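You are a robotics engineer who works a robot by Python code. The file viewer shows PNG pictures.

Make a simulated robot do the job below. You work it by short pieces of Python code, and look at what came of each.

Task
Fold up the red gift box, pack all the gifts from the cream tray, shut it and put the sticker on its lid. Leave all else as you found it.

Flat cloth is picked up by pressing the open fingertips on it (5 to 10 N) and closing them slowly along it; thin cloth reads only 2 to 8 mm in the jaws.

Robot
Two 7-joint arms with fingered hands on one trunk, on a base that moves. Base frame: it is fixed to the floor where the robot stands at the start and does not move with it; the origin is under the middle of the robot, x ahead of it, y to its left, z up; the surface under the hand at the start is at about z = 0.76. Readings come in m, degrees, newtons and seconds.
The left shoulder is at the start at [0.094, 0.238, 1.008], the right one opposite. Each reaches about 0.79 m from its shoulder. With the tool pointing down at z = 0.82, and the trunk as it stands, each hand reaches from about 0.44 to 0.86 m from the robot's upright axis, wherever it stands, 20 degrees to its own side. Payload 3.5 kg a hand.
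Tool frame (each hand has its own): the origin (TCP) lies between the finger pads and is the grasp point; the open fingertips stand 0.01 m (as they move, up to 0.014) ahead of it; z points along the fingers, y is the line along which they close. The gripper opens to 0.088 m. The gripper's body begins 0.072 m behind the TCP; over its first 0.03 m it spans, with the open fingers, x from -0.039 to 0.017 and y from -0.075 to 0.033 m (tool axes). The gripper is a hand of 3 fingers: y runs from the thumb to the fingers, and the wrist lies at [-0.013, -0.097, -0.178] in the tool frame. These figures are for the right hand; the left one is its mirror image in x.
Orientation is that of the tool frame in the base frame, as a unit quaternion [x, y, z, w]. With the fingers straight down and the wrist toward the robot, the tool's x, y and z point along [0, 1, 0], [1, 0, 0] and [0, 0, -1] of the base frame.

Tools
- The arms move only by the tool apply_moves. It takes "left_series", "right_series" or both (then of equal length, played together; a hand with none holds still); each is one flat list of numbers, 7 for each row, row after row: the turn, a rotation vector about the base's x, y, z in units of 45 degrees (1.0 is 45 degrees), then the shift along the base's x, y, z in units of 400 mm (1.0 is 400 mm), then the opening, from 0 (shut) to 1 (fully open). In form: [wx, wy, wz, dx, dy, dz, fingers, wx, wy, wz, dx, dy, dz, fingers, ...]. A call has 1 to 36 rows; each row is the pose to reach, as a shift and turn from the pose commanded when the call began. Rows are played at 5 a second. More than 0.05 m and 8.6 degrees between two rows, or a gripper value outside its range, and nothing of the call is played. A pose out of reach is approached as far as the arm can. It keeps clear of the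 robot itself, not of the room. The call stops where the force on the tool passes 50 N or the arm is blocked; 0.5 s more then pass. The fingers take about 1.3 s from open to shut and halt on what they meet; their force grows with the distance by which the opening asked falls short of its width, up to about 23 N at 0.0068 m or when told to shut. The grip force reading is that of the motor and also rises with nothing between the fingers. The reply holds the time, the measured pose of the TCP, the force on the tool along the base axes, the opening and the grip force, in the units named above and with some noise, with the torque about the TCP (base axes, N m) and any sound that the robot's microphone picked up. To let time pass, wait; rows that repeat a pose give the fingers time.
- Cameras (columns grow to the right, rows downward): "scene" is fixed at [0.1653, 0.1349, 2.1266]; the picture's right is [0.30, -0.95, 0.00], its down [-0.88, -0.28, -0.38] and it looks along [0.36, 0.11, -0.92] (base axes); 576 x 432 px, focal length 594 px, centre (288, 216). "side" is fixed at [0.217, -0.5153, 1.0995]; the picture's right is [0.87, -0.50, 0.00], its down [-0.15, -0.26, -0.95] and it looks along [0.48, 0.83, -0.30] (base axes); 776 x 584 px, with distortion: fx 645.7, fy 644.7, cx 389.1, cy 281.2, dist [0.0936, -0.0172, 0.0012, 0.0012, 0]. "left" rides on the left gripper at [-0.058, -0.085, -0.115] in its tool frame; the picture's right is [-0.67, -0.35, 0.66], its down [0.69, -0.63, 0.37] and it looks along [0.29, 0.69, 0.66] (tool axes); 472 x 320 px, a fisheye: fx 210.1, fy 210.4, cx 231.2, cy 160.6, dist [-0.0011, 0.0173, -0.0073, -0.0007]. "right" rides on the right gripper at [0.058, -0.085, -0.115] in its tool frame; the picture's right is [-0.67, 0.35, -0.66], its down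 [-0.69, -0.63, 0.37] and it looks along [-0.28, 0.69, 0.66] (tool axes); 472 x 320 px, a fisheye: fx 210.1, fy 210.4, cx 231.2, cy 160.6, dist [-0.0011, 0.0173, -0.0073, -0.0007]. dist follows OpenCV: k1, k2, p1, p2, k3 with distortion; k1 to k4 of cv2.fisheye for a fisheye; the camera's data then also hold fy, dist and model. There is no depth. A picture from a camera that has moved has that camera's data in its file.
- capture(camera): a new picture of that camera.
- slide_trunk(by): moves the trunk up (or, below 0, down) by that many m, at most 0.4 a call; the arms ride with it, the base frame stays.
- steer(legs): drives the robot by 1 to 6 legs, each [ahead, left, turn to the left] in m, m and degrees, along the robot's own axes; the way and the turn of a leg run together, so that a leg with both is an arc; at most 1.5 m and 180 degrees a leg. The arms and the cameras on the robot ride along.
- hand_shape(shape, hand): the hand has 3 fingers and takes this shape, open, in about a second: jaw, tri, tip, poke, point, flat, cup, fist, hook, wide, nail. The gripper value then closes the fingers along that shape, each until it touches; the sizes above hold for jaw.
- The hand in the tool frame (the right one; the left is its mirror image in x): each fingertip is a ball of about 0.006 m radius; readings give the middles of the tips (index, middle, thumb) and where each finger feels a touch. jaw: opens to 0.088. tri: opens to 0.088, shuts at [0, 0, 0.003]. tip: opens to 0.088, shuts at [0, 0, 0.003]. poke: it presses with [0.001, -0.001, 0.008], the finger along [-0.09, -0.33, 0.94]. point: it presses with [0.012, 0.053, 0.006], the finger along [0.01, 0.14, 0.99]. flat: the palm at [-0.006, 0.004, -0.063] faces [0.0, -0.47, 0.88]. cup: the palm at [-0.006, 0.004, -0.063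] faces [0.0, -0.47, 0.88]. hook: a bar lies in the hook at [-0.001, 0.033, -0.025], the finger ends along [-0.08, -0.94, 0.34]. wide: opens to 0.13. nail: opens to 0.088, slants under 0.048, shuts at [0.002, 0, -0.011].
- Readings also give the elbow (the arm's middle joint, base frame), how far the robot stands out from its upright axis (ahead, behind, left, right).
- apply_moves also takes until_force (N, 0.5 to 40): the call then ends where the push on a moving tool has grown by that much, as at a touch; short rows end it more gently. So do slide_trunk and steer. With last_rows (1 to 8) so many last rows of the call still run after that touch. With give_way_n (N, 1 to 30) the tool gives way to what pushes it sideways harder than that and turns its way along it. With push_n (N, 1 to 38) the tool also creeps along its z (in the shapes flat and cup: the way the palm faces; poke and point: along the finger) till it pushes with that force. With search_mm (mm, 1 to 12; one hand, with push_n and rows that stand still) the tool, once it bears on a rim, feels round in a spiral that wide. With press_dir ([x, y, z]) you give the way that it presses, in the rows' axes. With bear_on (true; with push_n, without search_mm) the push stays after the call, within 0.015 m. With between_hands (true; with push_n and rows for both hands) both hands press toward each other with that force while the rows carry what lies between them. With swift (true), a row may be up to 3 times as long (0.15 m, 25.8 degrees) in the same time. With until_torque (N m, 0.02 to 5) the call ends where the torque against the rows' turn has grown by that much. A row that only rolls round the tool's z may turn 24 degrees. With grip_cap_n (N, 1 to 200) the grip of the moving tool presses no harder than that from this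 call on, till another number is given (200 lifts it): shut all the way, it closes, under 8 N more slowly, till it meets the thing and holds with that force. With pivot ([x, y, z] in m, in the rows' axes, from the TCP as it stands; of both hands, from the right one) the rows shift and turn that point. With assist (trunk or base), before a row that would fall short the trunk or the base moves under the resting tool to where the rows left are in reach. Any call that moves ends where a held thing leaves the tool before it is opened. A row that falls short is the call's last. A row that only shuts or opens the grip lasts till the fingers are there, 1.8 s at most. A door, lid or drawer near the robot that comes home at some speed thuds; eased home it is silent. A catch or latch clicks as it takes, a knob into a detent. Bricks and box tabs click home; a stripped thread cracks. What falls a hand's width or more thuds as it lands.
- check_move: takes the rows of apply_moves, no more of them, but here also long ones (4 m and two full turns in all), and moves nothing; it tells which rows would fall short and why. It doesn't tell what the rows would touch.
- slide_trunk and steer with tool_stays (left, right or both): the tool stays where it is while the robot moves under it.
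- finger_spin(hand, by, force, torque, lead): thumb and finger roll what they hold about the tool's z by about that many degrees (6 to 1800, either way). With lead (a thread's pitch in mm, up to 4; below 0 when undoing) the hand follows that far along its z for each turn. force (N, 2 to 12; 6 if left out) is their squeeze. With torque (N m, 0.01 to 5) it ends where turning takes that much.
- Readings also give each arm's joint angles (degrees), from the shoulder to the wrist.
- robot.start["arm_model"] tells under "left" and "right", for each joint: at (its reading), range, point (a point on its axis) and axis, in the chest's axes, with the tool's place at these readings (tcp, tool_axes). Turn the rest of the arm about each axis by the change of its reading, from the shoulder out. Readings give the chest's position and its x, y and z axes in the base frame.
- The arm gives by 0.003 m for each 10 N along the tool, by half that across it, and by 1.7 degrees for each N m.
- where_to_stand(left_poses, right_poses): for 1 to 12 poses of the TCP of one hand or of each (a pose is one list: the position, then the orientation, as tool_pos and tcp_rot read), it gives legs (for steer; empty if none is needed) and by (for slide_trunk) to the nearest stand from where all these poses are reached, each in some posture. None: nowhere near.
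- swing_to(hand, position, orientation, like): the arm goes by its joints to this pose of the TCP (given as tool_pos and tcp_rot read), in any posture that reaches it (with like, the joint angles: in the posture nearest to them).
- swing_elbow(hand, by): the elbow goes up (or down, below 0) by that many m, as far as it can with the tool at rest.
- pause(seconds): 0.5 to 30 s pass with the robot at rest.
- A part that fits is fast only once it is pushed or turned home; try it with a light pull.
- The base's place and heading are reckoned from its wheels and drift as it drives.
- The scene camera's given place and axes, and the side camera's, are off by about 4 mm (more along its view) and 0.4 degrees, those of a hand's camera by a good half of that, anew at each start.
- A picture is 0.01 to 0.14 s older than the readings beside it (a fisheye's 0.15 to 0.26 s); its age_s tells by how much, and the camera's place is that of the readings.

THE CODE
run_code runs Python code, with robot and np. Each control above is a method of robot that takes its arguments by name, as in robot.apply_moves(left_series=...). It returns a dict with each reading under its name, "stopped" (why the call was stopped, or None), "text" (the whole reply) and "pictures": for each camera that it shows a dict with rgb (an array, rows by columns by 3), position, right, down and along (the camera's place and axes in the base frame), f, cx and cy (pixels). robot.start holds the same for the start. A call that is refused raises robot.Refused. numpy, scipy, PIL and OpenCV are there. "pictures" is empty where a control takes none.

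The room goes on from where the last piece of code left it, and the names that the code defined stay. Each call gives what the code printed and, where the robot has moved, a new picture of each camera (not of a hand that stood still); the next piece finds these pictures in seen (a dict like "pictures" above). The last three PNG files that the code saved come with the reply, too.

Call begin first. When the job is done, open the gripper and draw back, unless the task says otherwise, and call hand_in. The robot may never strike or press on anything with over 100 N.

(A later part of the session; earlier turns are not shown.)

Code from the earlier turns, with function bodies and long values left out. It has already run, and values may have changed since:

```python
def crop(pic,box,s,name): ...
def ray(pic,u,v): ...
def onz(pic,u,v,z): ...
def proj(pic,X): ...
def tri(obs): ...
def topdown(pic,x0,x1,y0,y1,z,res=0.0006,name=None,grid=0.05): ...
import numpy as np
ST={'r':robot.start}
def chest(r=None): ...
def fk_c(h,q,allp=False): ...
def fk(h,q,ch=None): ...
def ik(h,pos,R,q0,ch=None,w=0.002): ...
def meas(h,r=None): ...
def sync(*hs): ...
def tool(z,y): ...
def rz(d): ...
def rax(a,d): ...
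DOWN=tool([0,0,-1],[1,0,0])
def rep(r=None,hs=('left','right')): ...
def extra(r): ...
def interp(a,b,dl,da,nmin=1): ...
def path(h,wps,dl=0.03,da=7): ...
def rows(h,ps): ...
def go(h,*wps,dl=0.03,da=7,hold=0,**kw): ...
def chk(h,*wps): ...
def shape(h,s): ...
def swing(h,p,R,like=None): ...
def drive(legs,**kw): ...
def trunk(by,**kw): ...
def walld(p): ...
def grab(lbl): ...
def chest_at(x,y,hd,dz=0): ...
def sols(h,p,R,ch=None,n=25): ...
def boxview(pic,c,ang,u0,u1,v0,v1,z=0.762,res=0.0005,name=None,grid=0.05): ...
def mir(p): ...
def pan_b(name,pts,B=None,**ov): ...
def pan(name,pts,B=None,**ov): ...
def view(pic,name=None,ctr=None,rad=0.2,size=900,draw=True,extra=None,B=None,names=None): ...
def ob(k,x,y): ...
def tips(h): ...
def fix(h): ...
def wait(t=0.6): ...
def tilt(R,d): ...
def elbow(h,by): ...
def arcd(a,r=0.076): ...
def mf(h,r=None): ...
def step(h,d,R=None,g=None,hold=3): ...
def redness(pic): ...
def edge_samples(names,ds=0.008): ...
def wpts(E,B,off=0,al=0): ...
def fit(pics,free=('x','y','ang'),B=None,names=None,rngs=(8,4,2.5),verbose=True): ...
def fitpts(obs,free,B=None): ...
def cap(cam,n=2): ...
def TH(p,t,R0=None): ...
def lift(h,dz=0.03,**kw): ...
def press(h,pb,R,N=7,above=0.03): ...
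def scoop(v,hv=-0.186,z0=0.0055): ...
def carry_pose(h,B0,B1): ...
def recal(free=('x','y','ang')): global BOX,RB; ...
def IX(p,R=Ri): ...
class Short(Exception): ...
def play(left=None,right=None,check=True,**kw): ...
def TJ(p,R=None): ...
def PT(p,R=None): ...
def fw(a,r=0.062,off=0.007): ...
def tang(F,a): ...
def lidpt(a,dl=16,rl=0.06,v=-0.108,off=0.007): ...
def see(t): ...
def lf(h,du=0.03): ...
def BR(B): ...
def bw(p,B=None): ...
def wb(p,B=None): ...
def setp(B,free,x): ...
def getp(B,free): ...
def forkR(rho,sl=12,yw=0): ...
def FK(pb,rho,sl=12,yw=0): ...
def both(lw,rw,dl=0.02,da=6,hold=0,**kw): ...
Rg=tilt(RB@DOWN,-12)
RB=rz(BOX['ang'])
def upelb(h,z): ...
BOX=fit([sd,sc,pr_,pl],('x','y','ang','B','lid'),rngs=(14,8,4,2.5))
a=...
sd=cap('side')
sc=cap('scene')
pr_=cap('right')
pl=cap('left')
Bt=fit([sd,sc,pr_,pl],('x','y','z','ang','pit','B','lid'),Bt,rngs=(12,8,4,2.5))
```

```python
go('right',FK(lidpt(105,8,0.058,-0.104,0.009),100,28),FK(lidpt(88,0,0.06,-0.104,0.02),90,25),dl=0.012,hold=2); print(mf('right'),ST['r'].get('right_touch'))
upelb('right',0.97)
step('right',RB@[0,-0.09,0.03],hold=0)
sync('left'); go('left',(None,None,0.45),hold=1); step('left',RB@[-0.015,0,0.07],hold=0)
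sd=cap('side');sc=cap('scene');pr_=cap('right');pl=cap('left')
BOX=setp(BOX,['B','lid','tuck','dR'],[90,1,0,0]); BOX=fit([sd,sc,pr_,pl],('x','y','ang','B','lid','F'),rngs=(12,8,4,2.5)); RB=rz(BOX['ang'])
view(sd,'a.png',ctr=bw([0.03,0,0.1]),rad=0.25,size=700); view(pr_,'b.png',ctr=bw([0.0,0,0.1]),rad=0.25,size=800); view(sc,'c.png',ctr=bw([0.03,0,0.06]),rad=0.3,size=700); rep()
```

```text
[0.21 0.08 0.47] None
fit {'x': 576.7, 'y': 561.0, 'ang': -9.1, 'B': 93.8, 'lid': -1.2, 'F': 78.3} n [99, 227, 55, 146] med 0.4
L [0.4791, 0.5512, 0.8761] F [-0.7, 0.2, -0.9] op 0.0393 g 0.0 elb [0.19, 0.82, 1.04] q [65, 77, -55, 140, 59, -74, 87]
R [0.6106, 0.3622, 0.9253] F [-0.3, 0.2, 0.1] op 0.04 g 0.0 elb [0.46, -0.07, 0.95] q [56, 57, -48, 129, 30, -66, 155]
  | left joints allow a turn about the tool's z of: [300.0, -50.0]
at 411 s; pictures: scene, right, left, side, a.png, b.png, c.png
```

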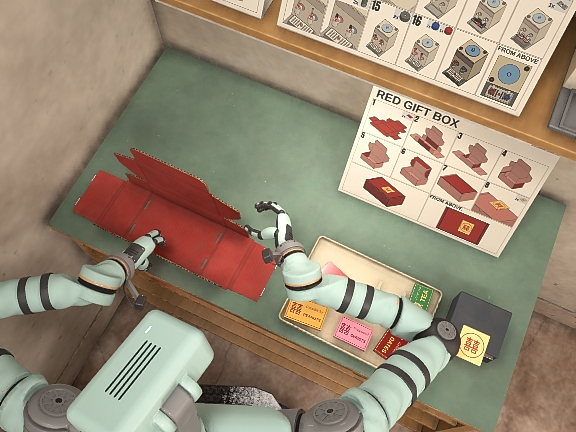

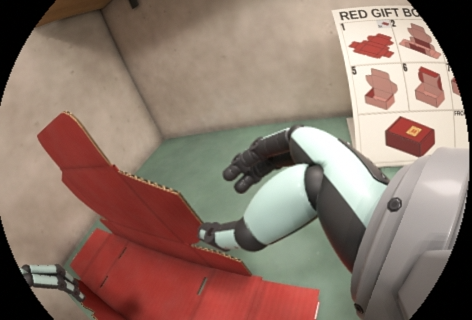

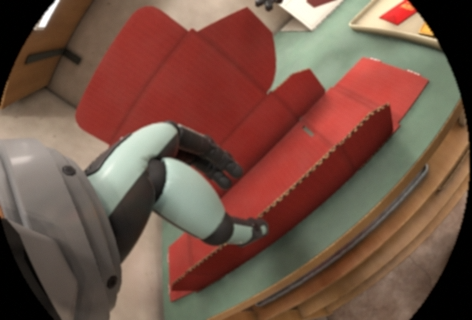

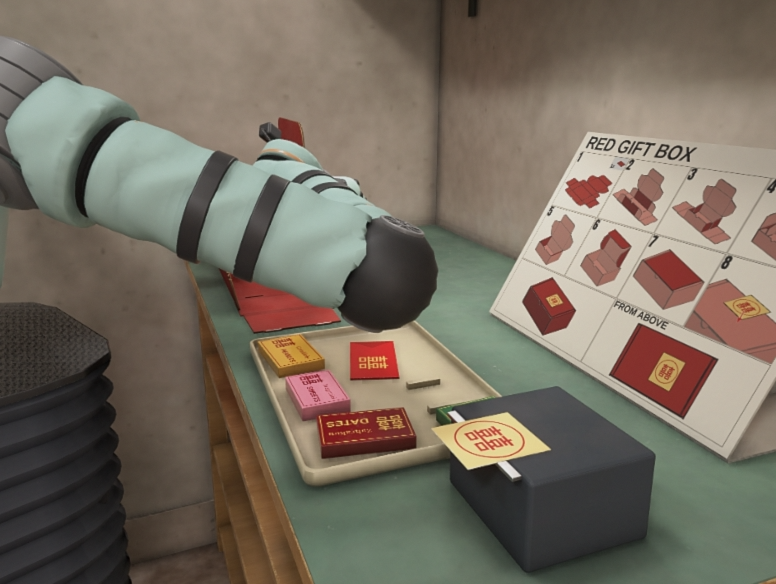

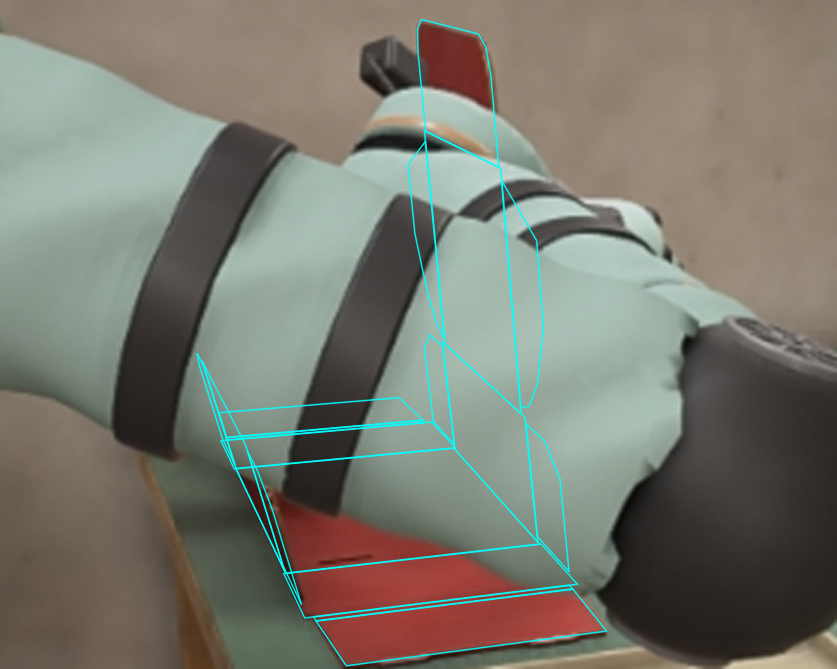

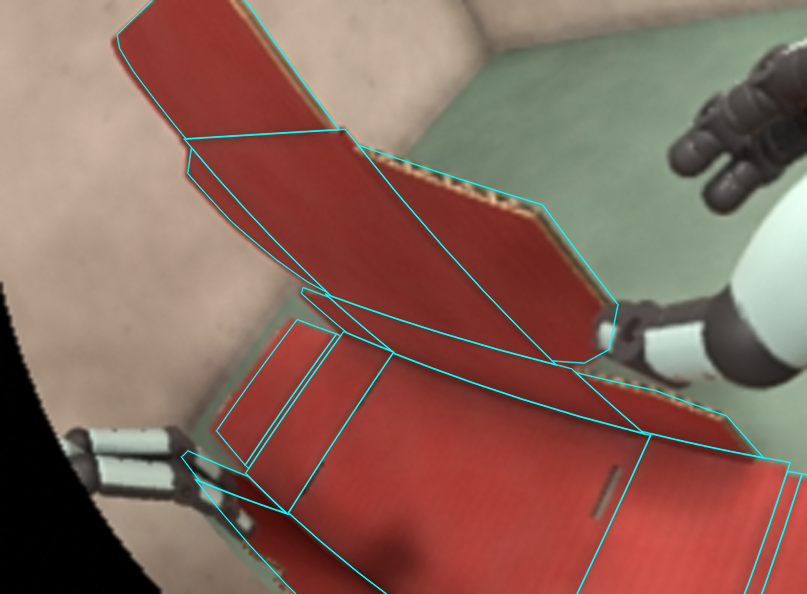

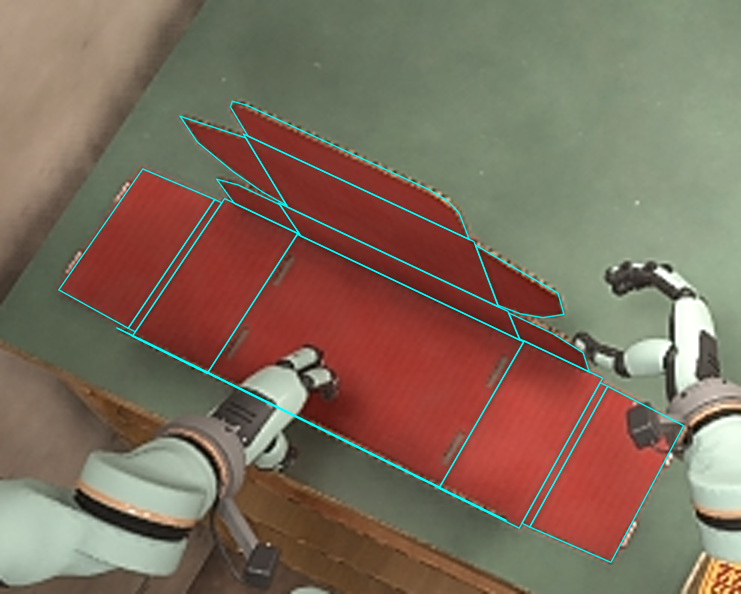

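```python
Rh=tilt(RB@rz(85)@DOWN,-1.3)
go('right',(bw([0.0,-0.24,0.19]),None)); go('right',(bw([0.0,-0.22,0.17]),Rh,1.0)); upelb('right',1.03); rep(hs=['right'])
go('right',(bw([0.008,-0.075,0.11]),)); press('right',[0.008,-0.075,0],Rh,10)
step('left',RB@[-0.01,0.06,0.02],hold=0); shape('left','point'); wait(); ipL=np.array(ST['r']['left_fingertips'][0]); print(ipL)
def PL(pb,yaw=0,t=25): R=tilt(RB@rz(yaw)@DOWN,-t); return (bw(pb)-R@ipL,R)
def bwall(a,r=0.06,v=0.05,off=0.007):
    a=np.radians(a); return np.array([0.0695+r*np.cos(a)-off*np.sin(a),v,r*np.sin(a)+off*np.cos(a)])
go('left',PL([-0.04,0.05,0.13],5,15),PL([0.04,0.05,0.085],5,15)); fix('left')
for a in (100,85,72,62):
    go('left',PL(bwall(a,0.062),5,15),dl=0.008,hold=3); print(a,(mf('left')@RB).round(2),ST['r'].get('left_touch'))
go('left',PL(bwall(80,0.062),5,15),PL([0.03,0.05,0.085],5,15),PL([-0.04,0.05,0.13],5,15),dl=0.015)
def look(free=('x','y','ang','B','F'),cams=('side','scene','right','left'),rngs=(12,8,4,2.5),names=None):
    global BOX,RB,PS
    PS={c:cap(c) for c in ('side','scene','right','left')}; BOX=fit([PS[c] for c in cams],free,rngs=rngs,names=names); RB=rz(BOX['ang'])
BOX=setp(BOX,['B','lid'],[87,0]); look()
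view(PS['side'],'a.png',ctr=bw([0.03,0,0.1]),rad=0.25,size=700); view(PS['scene'],'c.png',ctr=bw([0.03,0,0.06]),rad=0.3,size=700);
```

```text
Traceback (most recent call last):
  File "code50", line 3, in <module>
    go('right',(bw([0.0,-0.24,0.19]),None)); go('right',(bw([0.0,-0.22,0.17]),Rh,1.0)); upelb('right',1.03); rep(hs=['right'])
    ~~^^^^^^^^^^^^^^^^^^^^^^^^^^^^^^^^^^^^^
  File "code32", line 11, in play
    if 'fall short' in t: raise Short(t[:400])
                          ^^^^^^^^^^^^^^^^^^^^
Short: right hand would fall short: row 3 (row 3: joint 4 at its end (1 is at the shoulder); short by 0.008 m and 0.0 degrees; another posture of the arm reaches the last pose; with assist the robot looks for a place from which the rows are in reach)
right fingertips at the last pose, as now bent (base frame): [[0.564, 0.326, 0.954], [0.563, 0.32, 0.94], [0.512, 0.332, 0.949]]
at 411 s; pictures: scene, side
```

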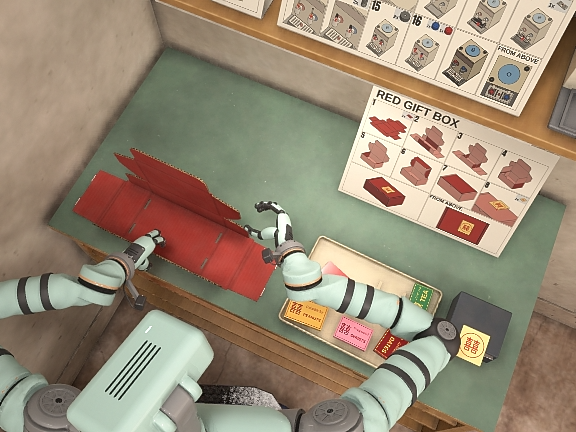

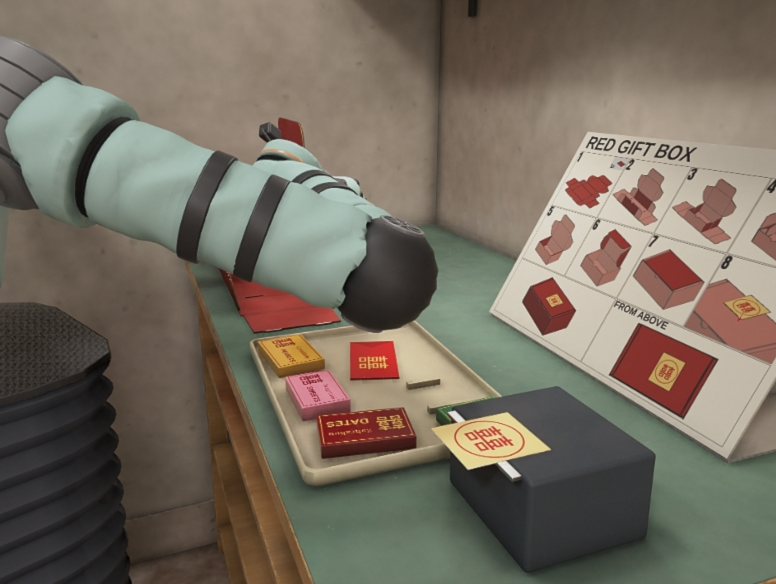

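```python
Rh=tilt(RB@rz(75)@DOWN,-1.3)
go('right',(bw([0.04,-0.26,0.16]),None)); go('right',(bw([0.03,-0.26,0.15]),Rh,1.0)); upelb('right',1.03); rep(hs=['right'])
go('right',(bw([-0.005,-0.2,0.12]),),(bw([-0.005,-0.075,0.11]),)); press('right',[-0.005,-0.075,0],Rh,10)
step('left',RB@[0.01,0.06,0.02],hold=0); shape('left','point'); wait(); ipL=np.array(ST['r']['left_fingertips'][0]); print(ipL)
def PL(pb,yaw=0,t=25): R=tilt(RB@rz(yaw)@DOWN,-t); return (bw(pb)-R@ipL,R)
def bwall(a,r=0.06,v=0.05,off=0.007):
    a=np.radians(a); return np.array([0.0695+r*np.cos(a)-off*np.sin(a),v,r*np.sin(a)+off*np.cos(a)])
go('left',PL([-0.01,0.05,0.13],5,15),PL([0.04,0.05,0.085],5,15)); fix('left')
for a in (100,85,72,62):
    go('left',PL(bwall(a,0.062),5,15),dl=0.008,hold=3); print(a,(mf('left')@RB).round(2),ST['r'].get('left_touch'))
go('left',PL(bwall(80,0.062),5,15),PL([0.03,0.05,0.085],5,15),PL([-0.02,0.05,0.13],5,15),dl=0.015)
def look(free=('x','y','ang','B','F'),cams=('side','scene','right','left'),rngs=(12,8,4,2.5),names=None):
    global BOX,RB,PS
    PS={c:cap(c) for c in ('side','scene','right','left')}; BOX=fit([PS[c] for c in cams],free,rngs=rngs,names=names); RB=rz(BOX['ang'])
BOX=setp(BOX,['B','lid'],[87,0]); look()
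view(PS['side'],'a.png',ctr=bw([0.03,0,0.1]),rad=0.25,size=700); view(PS['scene'],'c.png',ctr=bw([0.03,0,0.06]),rad=0.3,size=700);
```

```text
R [0.5637, 0.3013, 0.9098] F [0.3, 0.1, -0.7] op 0.0818 g 0.0 elb [0.48, -0.08, 1.1] q [88, 72, -68, 123, 95, -60, 42]
  | right joints allow a turn about the tool's z of: [90.0, -90.0]
right press [ 0.34 -1.47  8.54] [[0.0016, -0.0281, 0.0086], [0.0155, -0.0274, 0.0088], [-0.0186, -0.1227, 0.0079]] [None, [-0.009, 0.0519, 0.0089], [0.0, -0.0508, 0.006]]
[-0.0119  0.0523 -0.0007]
100 [-0.2   0.04  0.27] None
85 [-0.18  0.07 -0.02] None
72 [-1.13  0.29  0.01] [[-0.0091, 0.0572, 0.005], None, None]
62 [-1.43  0.06  0.39] [[-0.0115, 0.0592, 0.0041], None, None]
fit {'x': 575.6, 'y': 561.7, 'ang': -8.9, 'B': 68.9, 'F': 80.3} n [172, 221, 22, 150] med 0.59
at 438 s; pictures: scene, right, left, side, a.png, c.png
```

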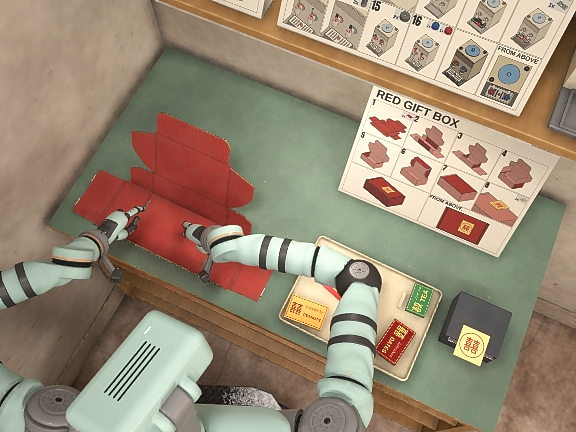

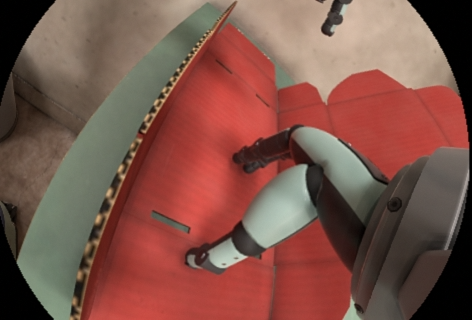

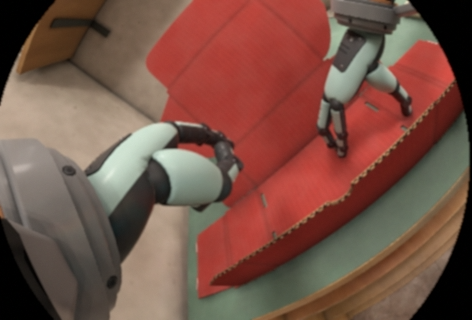

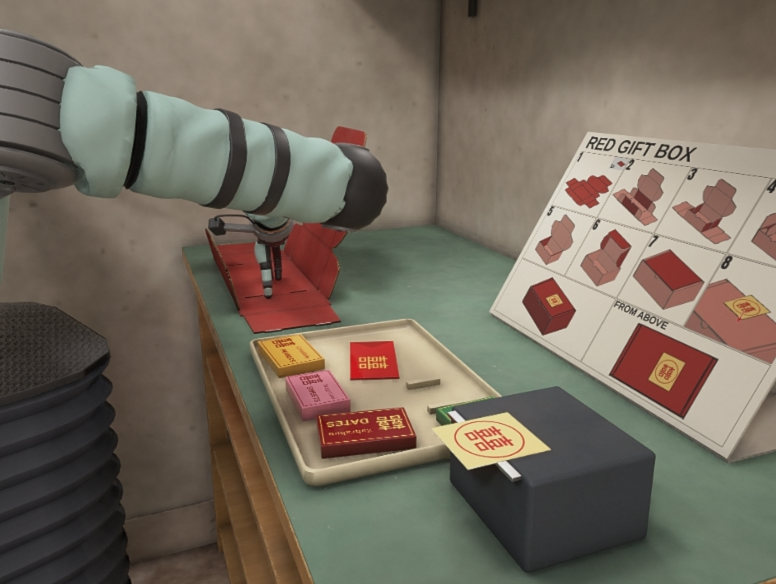

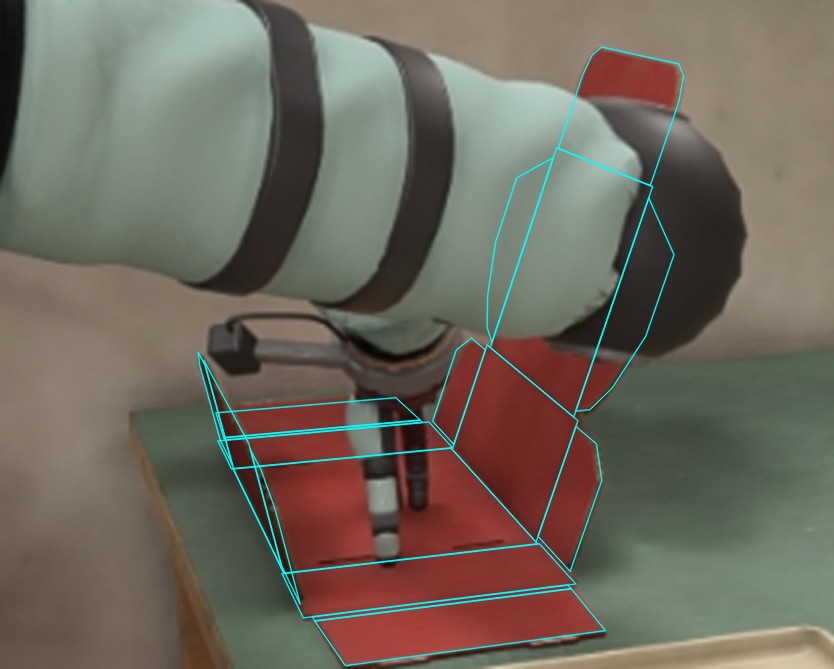

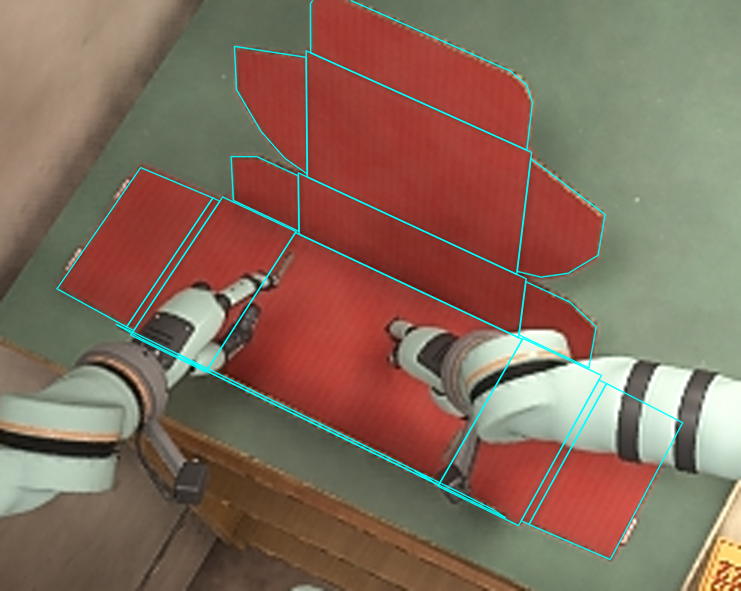

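```python
lift('right',0.10); go('right',(bw([0.0,-0.24,0.13]),))
go('right',(bw([0.05,-0.25,0.15]),forkR(75,23),0.45)); rep(hs=['right'])
go('right',FK(lidpt(66,0,0.058,-0.2,0.012),72,22)); upelb('right',0.98); fix('right')
go('right',FK(lidpt(66,0,0.058,-0.104,0.012),72,22),dl=0.015); print(mf('right'),ST['r'].get('right_touch'))
shape('left','jaw'); Rg=tilt(RB@DOWN,-12)
go('left',(bw([-0.08,-0.025,0.115]),Rg,0.45)); fix('left')
go('left',(bw([-0.078,-0.025,0.048]),),dl=0.015); go('left',(None,None,0.0),hold=2)
r=go('left',(None,),hold=6,push_n=5,press_dir=[0,0,-1],bear_on=True); print(mf('left'))
for a,rho,sl,rl in [(78,86,24,.058),(92,97,27,.058),(104,102,30,.057),(113,105,30,.054),(119,108,30,0.050)]:
    upelb('right',0.95)
    go('right',FK(lidpt(a,12,rl,-0.104,0.009),rho,sl),dl=0.01,hold=3); F=mf('right')@RB
    print(a,F.round(2),np.round(ST['r']['right_elbow'],2))
    if np.linalg.norm(F)>5: break
go('right',FK(lidpt(105,8,0.058,-0.104,0.009),100,28),FK(lidpt(88,0,0.06,-0.104,0.016),90,25),dl=0.012,hold=2); print(mf('right'),ST['r'].get('right_touch'))
upelb('right',0.97); step('right',RB@[0,-0.09,0.03],hold=0)
sync('left'); go('left',(None,None,0.45),hold=1); step('left',RB@[-0.01,0,0.07],hold=0)
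BOX=setp(BOX,['B','lid'],[90,0]); look()
view(PS['side'],'a.png',ctr=bw([0.03,0,0.1]),rad=0.25,size=700); view(PS['right'],'b.png',ctr=bw([0.0,0,0.1]),rad=0.25,size=800);
```

```text
R [0.5854, 0.3078, 0.9057] F [-0.3, 0.3, -0.1] op 0.0399 g 0.0 elb [0.42, -0.11, 0.92] q [40, 58, -33, 136, 41, -72, 158]
  | right joints allow a turn about the tool's z of: [20.0, -340.0]
[-0.2  0.4 -0.4] None
[0.22 0.43 4.1 ]
78 [-0.02 -0.92 -0.32] [0.48 0.02 0.92]
92 [ 0.5  -1.57  0.22] [0.48 0.01 0.92]
104 [0.96 0.02 0.39] [0.49 0.01 0.93]
113 [0.82 0.03 0.91] [0.47 0.02 0.91]
119 [0.59 0.02 1.23] [0.48 0.01 0.93]
[0.09 0.21 0.05] None
fit {'x': 573.6, 'y': 565.0, 'ang': -7.9, 'B': 91.1, 'F': 78.3} n [111, 233, 78, 178] med 0.38
at 481 s; pictures: scene, right, left, side, a.png, b.png
```

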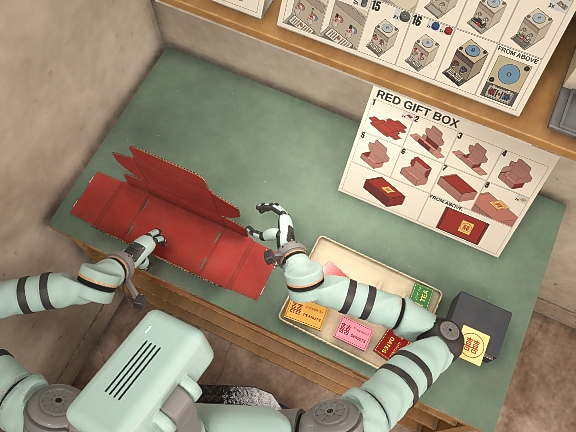

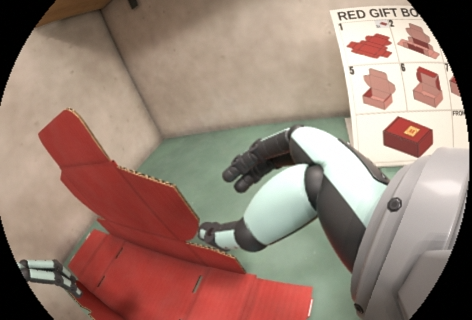

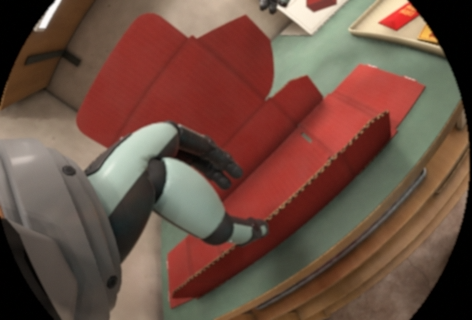

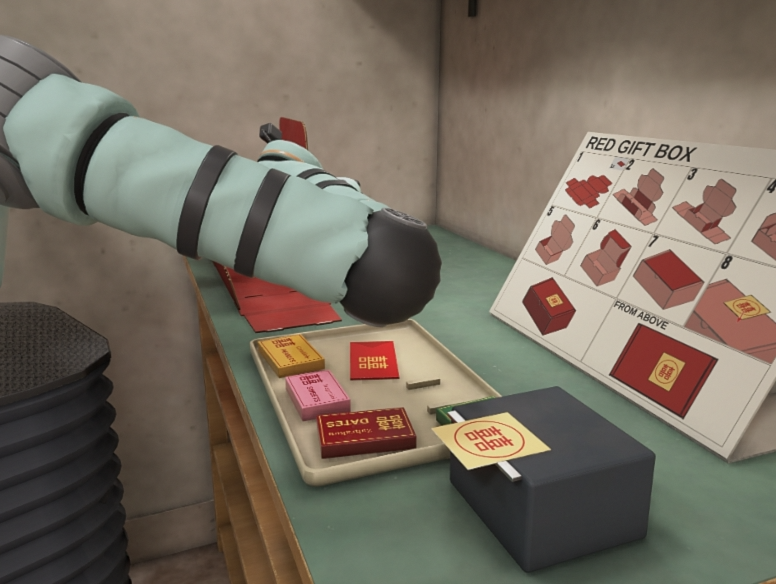

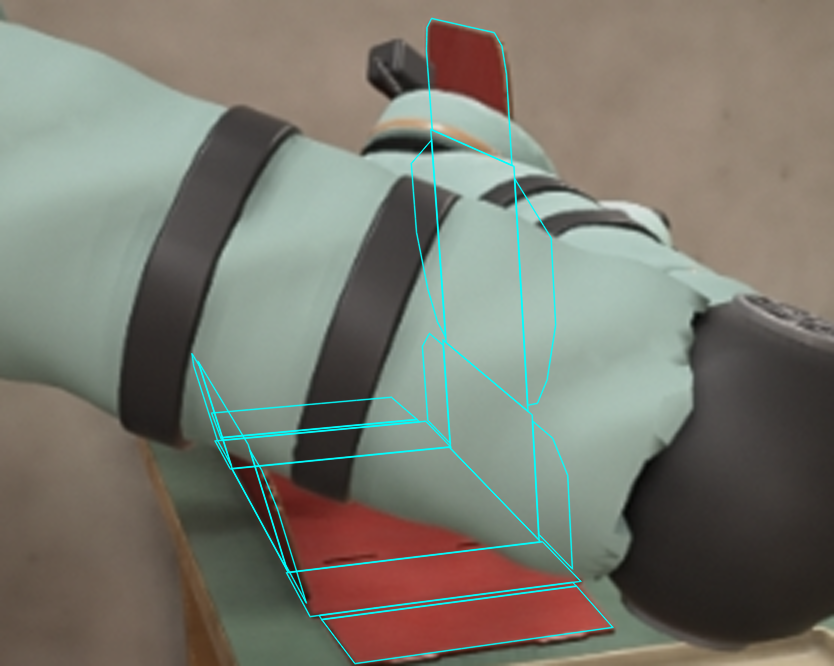

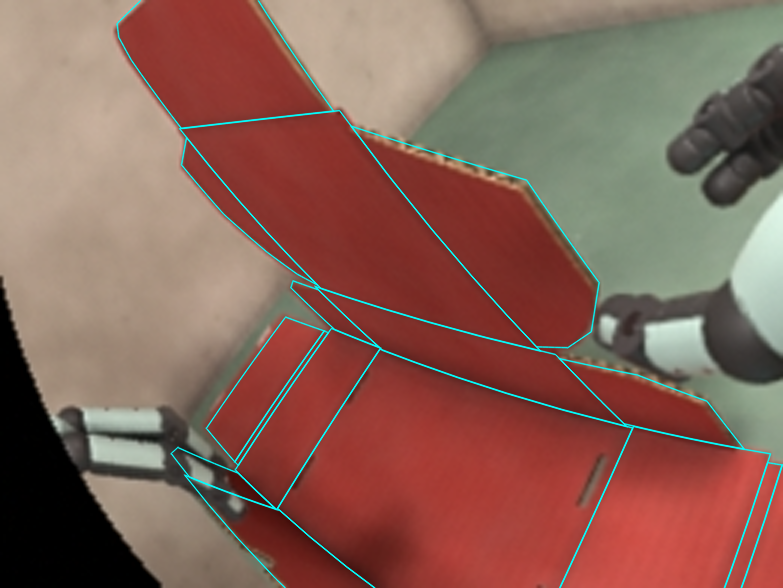

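```python
Rh=tilt(RB@rz(80)@DOWN,-1.3)
go('right',(bw([0.04,-0.26,0.16]),None)); go('right',(bw([0.02,-0.26,0.14]),Rh,1.0)); upelb('right',1.03)
go('right',(bw([0.005,-0.185,0.07]),)); press('right',[0.005,-0.185,0],Rh,13)
shape('left','point'); wait(); ipL=np.array(ST['r']['left_fingertips'][0])
def fwall(a,r=0.06,v=-0.06,off=0.0075):
    a=np.radians(a); return np.array([-0.0695-r*np.cos(a)-off*np.sin(a),v,r*np.sin(a)-off*np.cos(a)])
go('left',PL([-0.07,-0.06,0.11],-10,8)); go('left',PL([-0.102,-0.06,0.10],-10,8),PL([-0.102,-0.06,0.06],-10,8)); fix('left'); rep()
for a in (80,92,102,110,117):
    go('left',PL(fwall(a),-10,8+(a-80)*0.2),dl=0.008,hold=3); F=mf('left')@RB; print(a,F.round(2),tang(F,a),ST['r'].get('left_touch'))
go('left',PL(fwall(100),-10,10),PL(fwall(80),-10,8),PL([-0.095,-0.06,0.11],-10,8),dl=0.012)
BOX=setp(BOX,['F'],[89]); look()
view(PS['side'],'a.png',ctr=bw([0.0,0,0.06]),rad=0.2,size=700); view(PS['scene'],'c.png',ctr=bw([0.03,0,0.06]),rad=0.3,size=700);
```

```text
right press [ 0.45 -2.58 12.21] [[0.0101, -0.1354, 0.009], [0.0246, -0.1358, 0.0083], [-0.0032, -0.2321, 0.0066]] [None, [-0.0075, 0.0533, 0.0087], [0.0027, -0.0531, 0.0061]]
Traceback (most recent call last):
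  File "code53", line 8, in <module>
    go('left',PL([-0.07,-0.06,0.11],-10,8)); go('left',PL([-0.102,-0.06,0.10],-10,8),PL([-0.102,-0.06,0.06],-10,8)); fix('left'); rep()
                                             ~~^^^^^^^^^^^^^^^^^^^^^^^^^^^^^^^^^^^^^^^^^^^^^^^^^^^^^^^^^^^^^^^^^^^^
  File "code32", line 11, in play
    if 'fall short' in t: raise Short(t[:400])
                          ^^^^^^^^^^^^^^^^^^^^
Short: left hand would fall short: row 2 (row 2: joint 4 at its end (1 is at the shoulder); short by 0.006 m and 0.0 degrees; another posture of the arm reaches the last pose; with assist the robot looks for a place from which the rows are in reach)
left fingertips at the last pose, as now bent (base frame): [[0.464, 0.518, 0.819], [0.409, 0.556, 0.859], [0.436, 0.523, 0.839]]
at 496 s; pictures: scene, right, left, side
```

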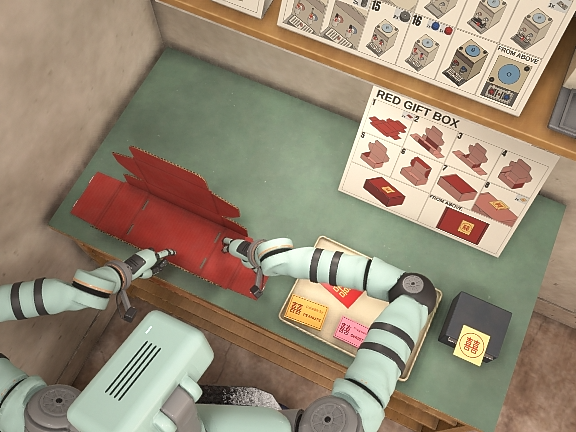

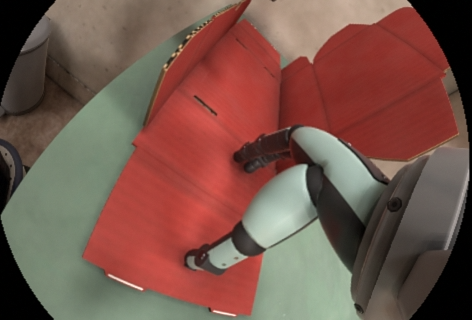

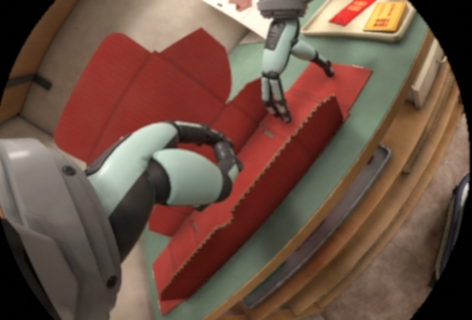

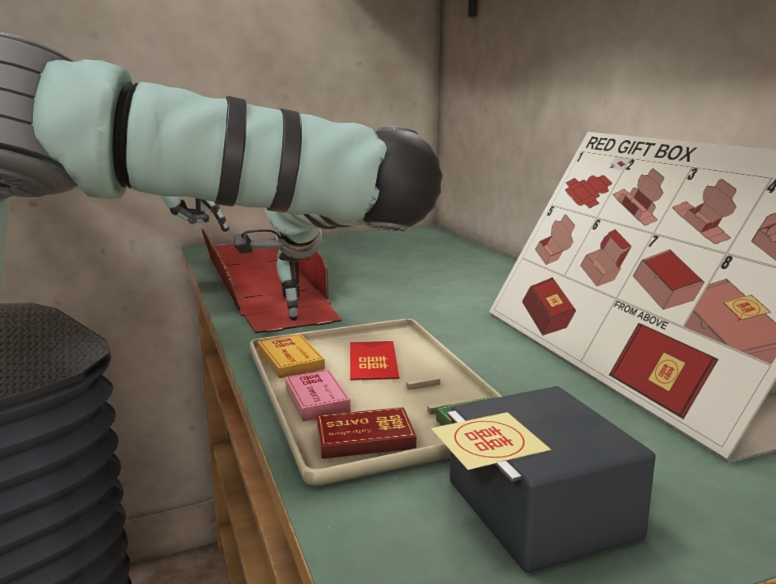

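```python
go('left',PL([-0.08,-0.06,0.11],-32,2)); go('left',PL([-0.099,-0.06,0.095],-32,2),PL([-0.099,-0.06,0.06],-32,2)); fix('left'); rep(hs=['left'])
for a in (80,92,102,110,117):
    go('left',PL(fwall(a),-32,2+(a-80)*0.2),dl=0.008,hold=3); F=mf('left')@RB; print(a,F.round(2),tang(F,a),ST['r'].get('left_touch'))
go('left',PL(fwall(100),-32,4),PL(fwall(80),-32,2),PL([-0.09,-0.06,0.11],-32,2),dl=0.012)
BOX=setp(BOX,['F'],[89]); look()
view(PS['side'],'a.png',ctr=bw([0.0,0,0.06]),rad=0.2,size=700); view(PS['scene'],'c.png',ctr=bw([0.03,0,0.06]),rad=0.3,size=700);
```

```text
L [0.4335, 0.5586, 0.8189] F [0.2, -0.5, 0.0] op 0.0807 g 0.1 elb [0.16, 0.83, 1.06] q [62, 83, -62, 132, 81, -46, 27]
  | right_still pressing with: 13
  | right_touch: [-, [-0.0068, 0.0533, 0.0103], [0.0028, -0.0529, 0.007]]
  | left joints allow a turn about the tool's z of: [270.0, -80.0]
80 [ 0.14 -0.18  0.12] tang -0.16 rad 0.09 None
92 [-0.49  0.    0.14] tang 0.50 rad 0.12 [[-0.0088, 0.0572, 0.0055], None, None]
102 [-1.   -0.19 -0.23] tang 0.93 rad -0.43 [[-0.0079, 0.057, 0.0045], None, None]
110 [-1.69  0.32  0.35] tang 1.71 rad -0.25 [[-0.0082, 0.0589, 0.0041], None, None]
117 [-2.28 -0.42  0.2 ] tang 2.13 rad -0.86 [[-0.0093, 0.058, 0.0048], None, None]
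fit {'x': 574.0, 'y': 564.4, 'ang': -8.1, 'B': 91.0, 'F': 89.3} n [149, 214, 39, 144] med 0.51
at 510 s; pictures: scene, left, side, a.png, c.png
```

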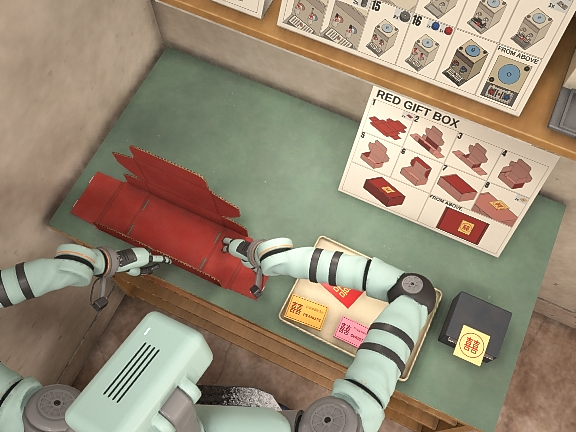

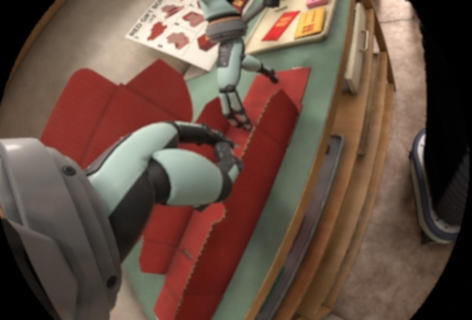

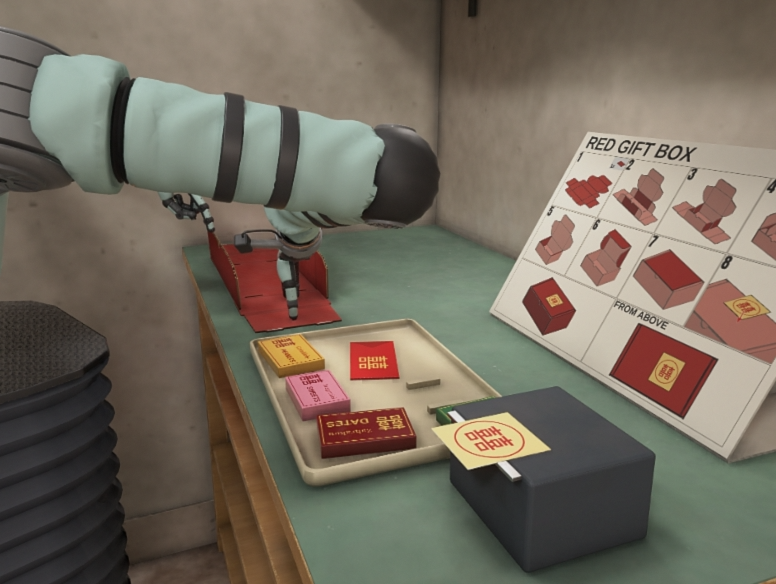

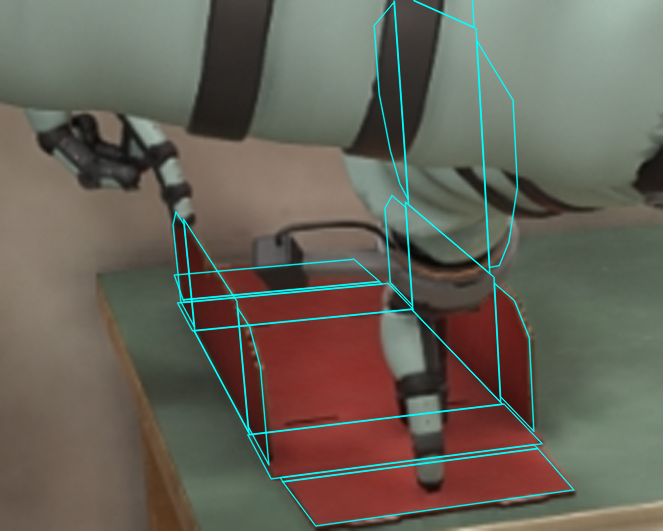

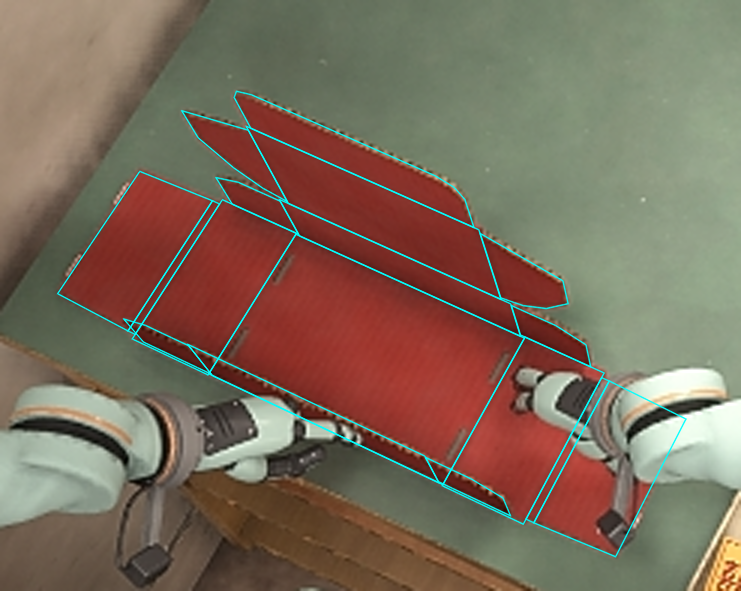

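```python
lift('right',0.06); go('right',(bw([-0.01,-0.25,0.12]),)); shape('right','point'); wait(); ipR=np.array(ST['r']['right_fingertips'][0]); print(ST['r']['right_fingertips'])
step('left',RB@[0.03,0.03,0.03],hold=0); shape('left','jaw'); Rh=tilt(RB@rz(-50)@DOWN,-1.3)
go('left',(bw([-0.003,0.02,0.125]),Rh)); fix('left'); press('left',[-0.003,0.02,0],Rh,9)
def PR(pb,yaw=90,t=30): R=tilt(RB@rz(yaw)@DOWN,-t); return (bw(pb)-R@ipR,R)
def earpt(e,fb,s,r=0.05,z=0.04,off=0.0075):
    e=np.radians(e); return np.array([fb*(0.0695-r*np.sin(e)+off*np.cos(e)), s*(0.1055+r*np.cos(e)+off*np.sin(e)), z])
go('right',PR([-0.09,-0.20,0.10],70,25)); upelb('right',1.0); go('right',PR([-0.088,-0.157,0.04],70,25)); fix('right'); rep(hs=['right'])
for e in (10,30,50,70,90,105,119):
    go('right',PR(earpt(e,-1,-1),70+e*0.1,25),dl=0.008,hold=3); F=mf('right')@RB; print(e,F.round(2),ST['r'].get('right_touch'))
    if np.linalg.norm(F)>4.5: break
go('right',PR(earpt(100,-1,-1),80,25),PR(earpt(70,-1,-1),80,25),PR([-0.01,-0.2,0.07],85,25),dl=0.012)
BOX=setp(BOX,['eFR'],[92]); look()
view(PS['right'],'a.png',ctr=bw([-0.03,-0.1,0.04]),rad=0.13,size=700); view(PS['scene'],'c.png',ctr=bw([0.0,-0.08,0.04]),rad=0.16,size=700);
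```

```text
!! right off by 0.0080 m 0.3 deg
[[0.011, 0.0526, -0.0004], [-0.0083, -0.0056, -0.0481], [0.0158, 0.0272, -0.0219]]
left press [-0.6   1.95  8.48] [[0.0247, -0.0203, 0.0092], [0.0358, -0.012, 0.009], [-0.0361, 0.0584, 0.0082]] [None, [0.0072, 0.0527, 0.0082], [-0.0022, -0.0525, 0.0059]]
Traceback (most recent call last):
  File "code55", line 8, in <module>
    go('right',PR([-0.09,-0.20,0.10],70,25)); upelb('right',1.0); go('right',PR([-0.088,-0.157,0.04],70,25)); fix('right'); rep(hs=['right'])
    ~~^^^^^^^^^^^^^^^^^^^^^^^^^^^^^^^^^^^^^^
  File "code32", line 11, in play
    if 'fall short' in t: raise Short(t[:400])
                          ^^^^^^^^^^^^^^^^^^^^
Short: right hand would fall short: row 4 (row 4: joint 4 at its end (1 is at the shoulder); short by 0.019 m and 5.0 degrees; the last pose is in reach with the trunk moved by 0.05 m; with assist the robot looks for a place from which the rows are in reach)
right fingertips at the last pose, as now bent (base frame): [[0.458, 0.379, 0.854], [0.44, 0.305, 0.873], [0.438, 0.351, 0.862]]
at 526 s; pictures: scene, right, left, side
```

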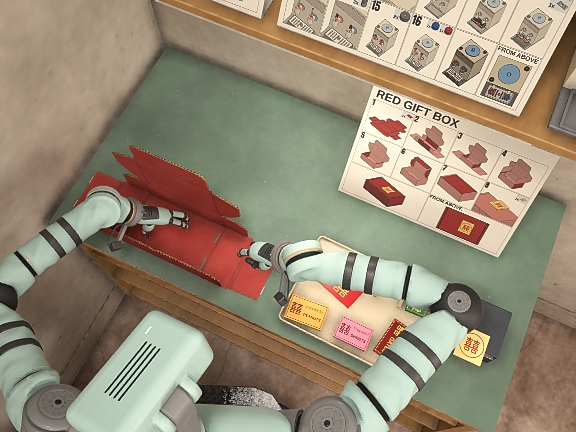

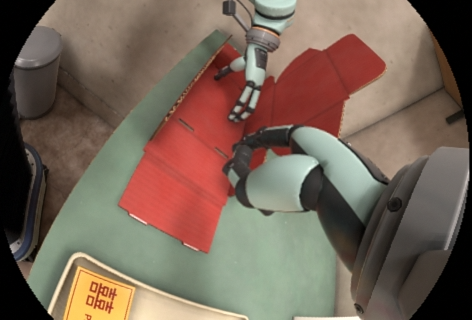

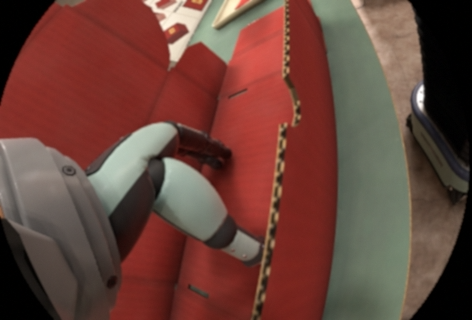

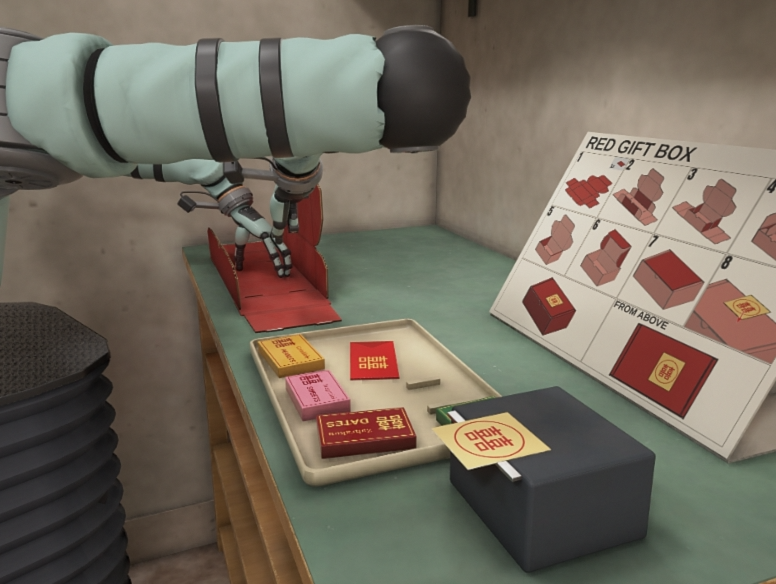

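```python
go('right',PR([-0.088,-0.19,0.11],90,12)); upelb('right',1.0); go('right',PR([-0.088,-0.159,0.09],90,12),PR([-0.088,-0.159,0.04],90,12)); fix('right'); rep(hs=['right'])
for e in (10,30,50,70,90,105,119):
    go('right',PR(earpt(e,-1,-1),90,12+e*0.1),dl=0.008,hold=3); F=mf('right')@RB; print(e,F.round(2),ST['r'].get('right_touch'))
    if np.linalg.norm(F)>4.5: break
go('right',PR(earpt(100,-1,-1),90,22),PR(earpt(70,-1,-1),90,20),PR([-0.01,-0.2,0.07],90,20),dl=0.012)
BOX=setp(BOX,['eFR'],[92]); look()
view(PS['right'],'a.png',ctr=bw([-0.03,-0.1,0.04]),rad=0.13,size=700); view(PS['scene'],'c.png',ctr=bw([0.0,-0.08,0.04]),rad=0.16,size=700);
```

```text
!! right off by 0.0090 m 0.5 deg
R [0.47, 0.3674, 0.7904] F [-1.2, 0.5, 0.2] op 0.0805 g 0.0 elb [0.49, -0.05, 0.99] q [70, 58, -74, 128, 56, -44, 42]
  | left_still pressing with: 9
  | left_touch: [-, [0.0072, 0.053, 0.0097], [-0.0027, -0.051, 0.0069]]
  | right joints allow a turn about the tool's z of: [90.0, -10.0]
10 [-0.23 -0.17  0.05] [[0.0056, 0.0506, -0.017], None, None]
30 [-1.33  0.06 -0.05] [[0.0091, 0.0558, 0.0042], None, None]
50 [-0.97 -0.9  -0.44] [[0.0085, 0.059, 0.0028], None, None]
70 [-0.49 -0.54 -0.24] [[0.0084, 0.0578, 0.0042], None, None]
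90 [-0.36 -0.89  0.  ] [[0.0092, 0.059, 0.0036], None, None]
105 [ 0.17 -0.91  0.01] [[0.016, 0.0566, 0.0035], None, None]
119 [ 0.22 -0.73  0.74] [[0.016, 0.0574, 0.0042], None, None]
fit {'x': 573.2, 'y': 563.2, 'ang': -7.9, 'B': 90.8, 'F': 84.6} n [139, 204, 70, 86] med 0.59
at 547 s; pictures: scene, right, side, a.png, c.png
```

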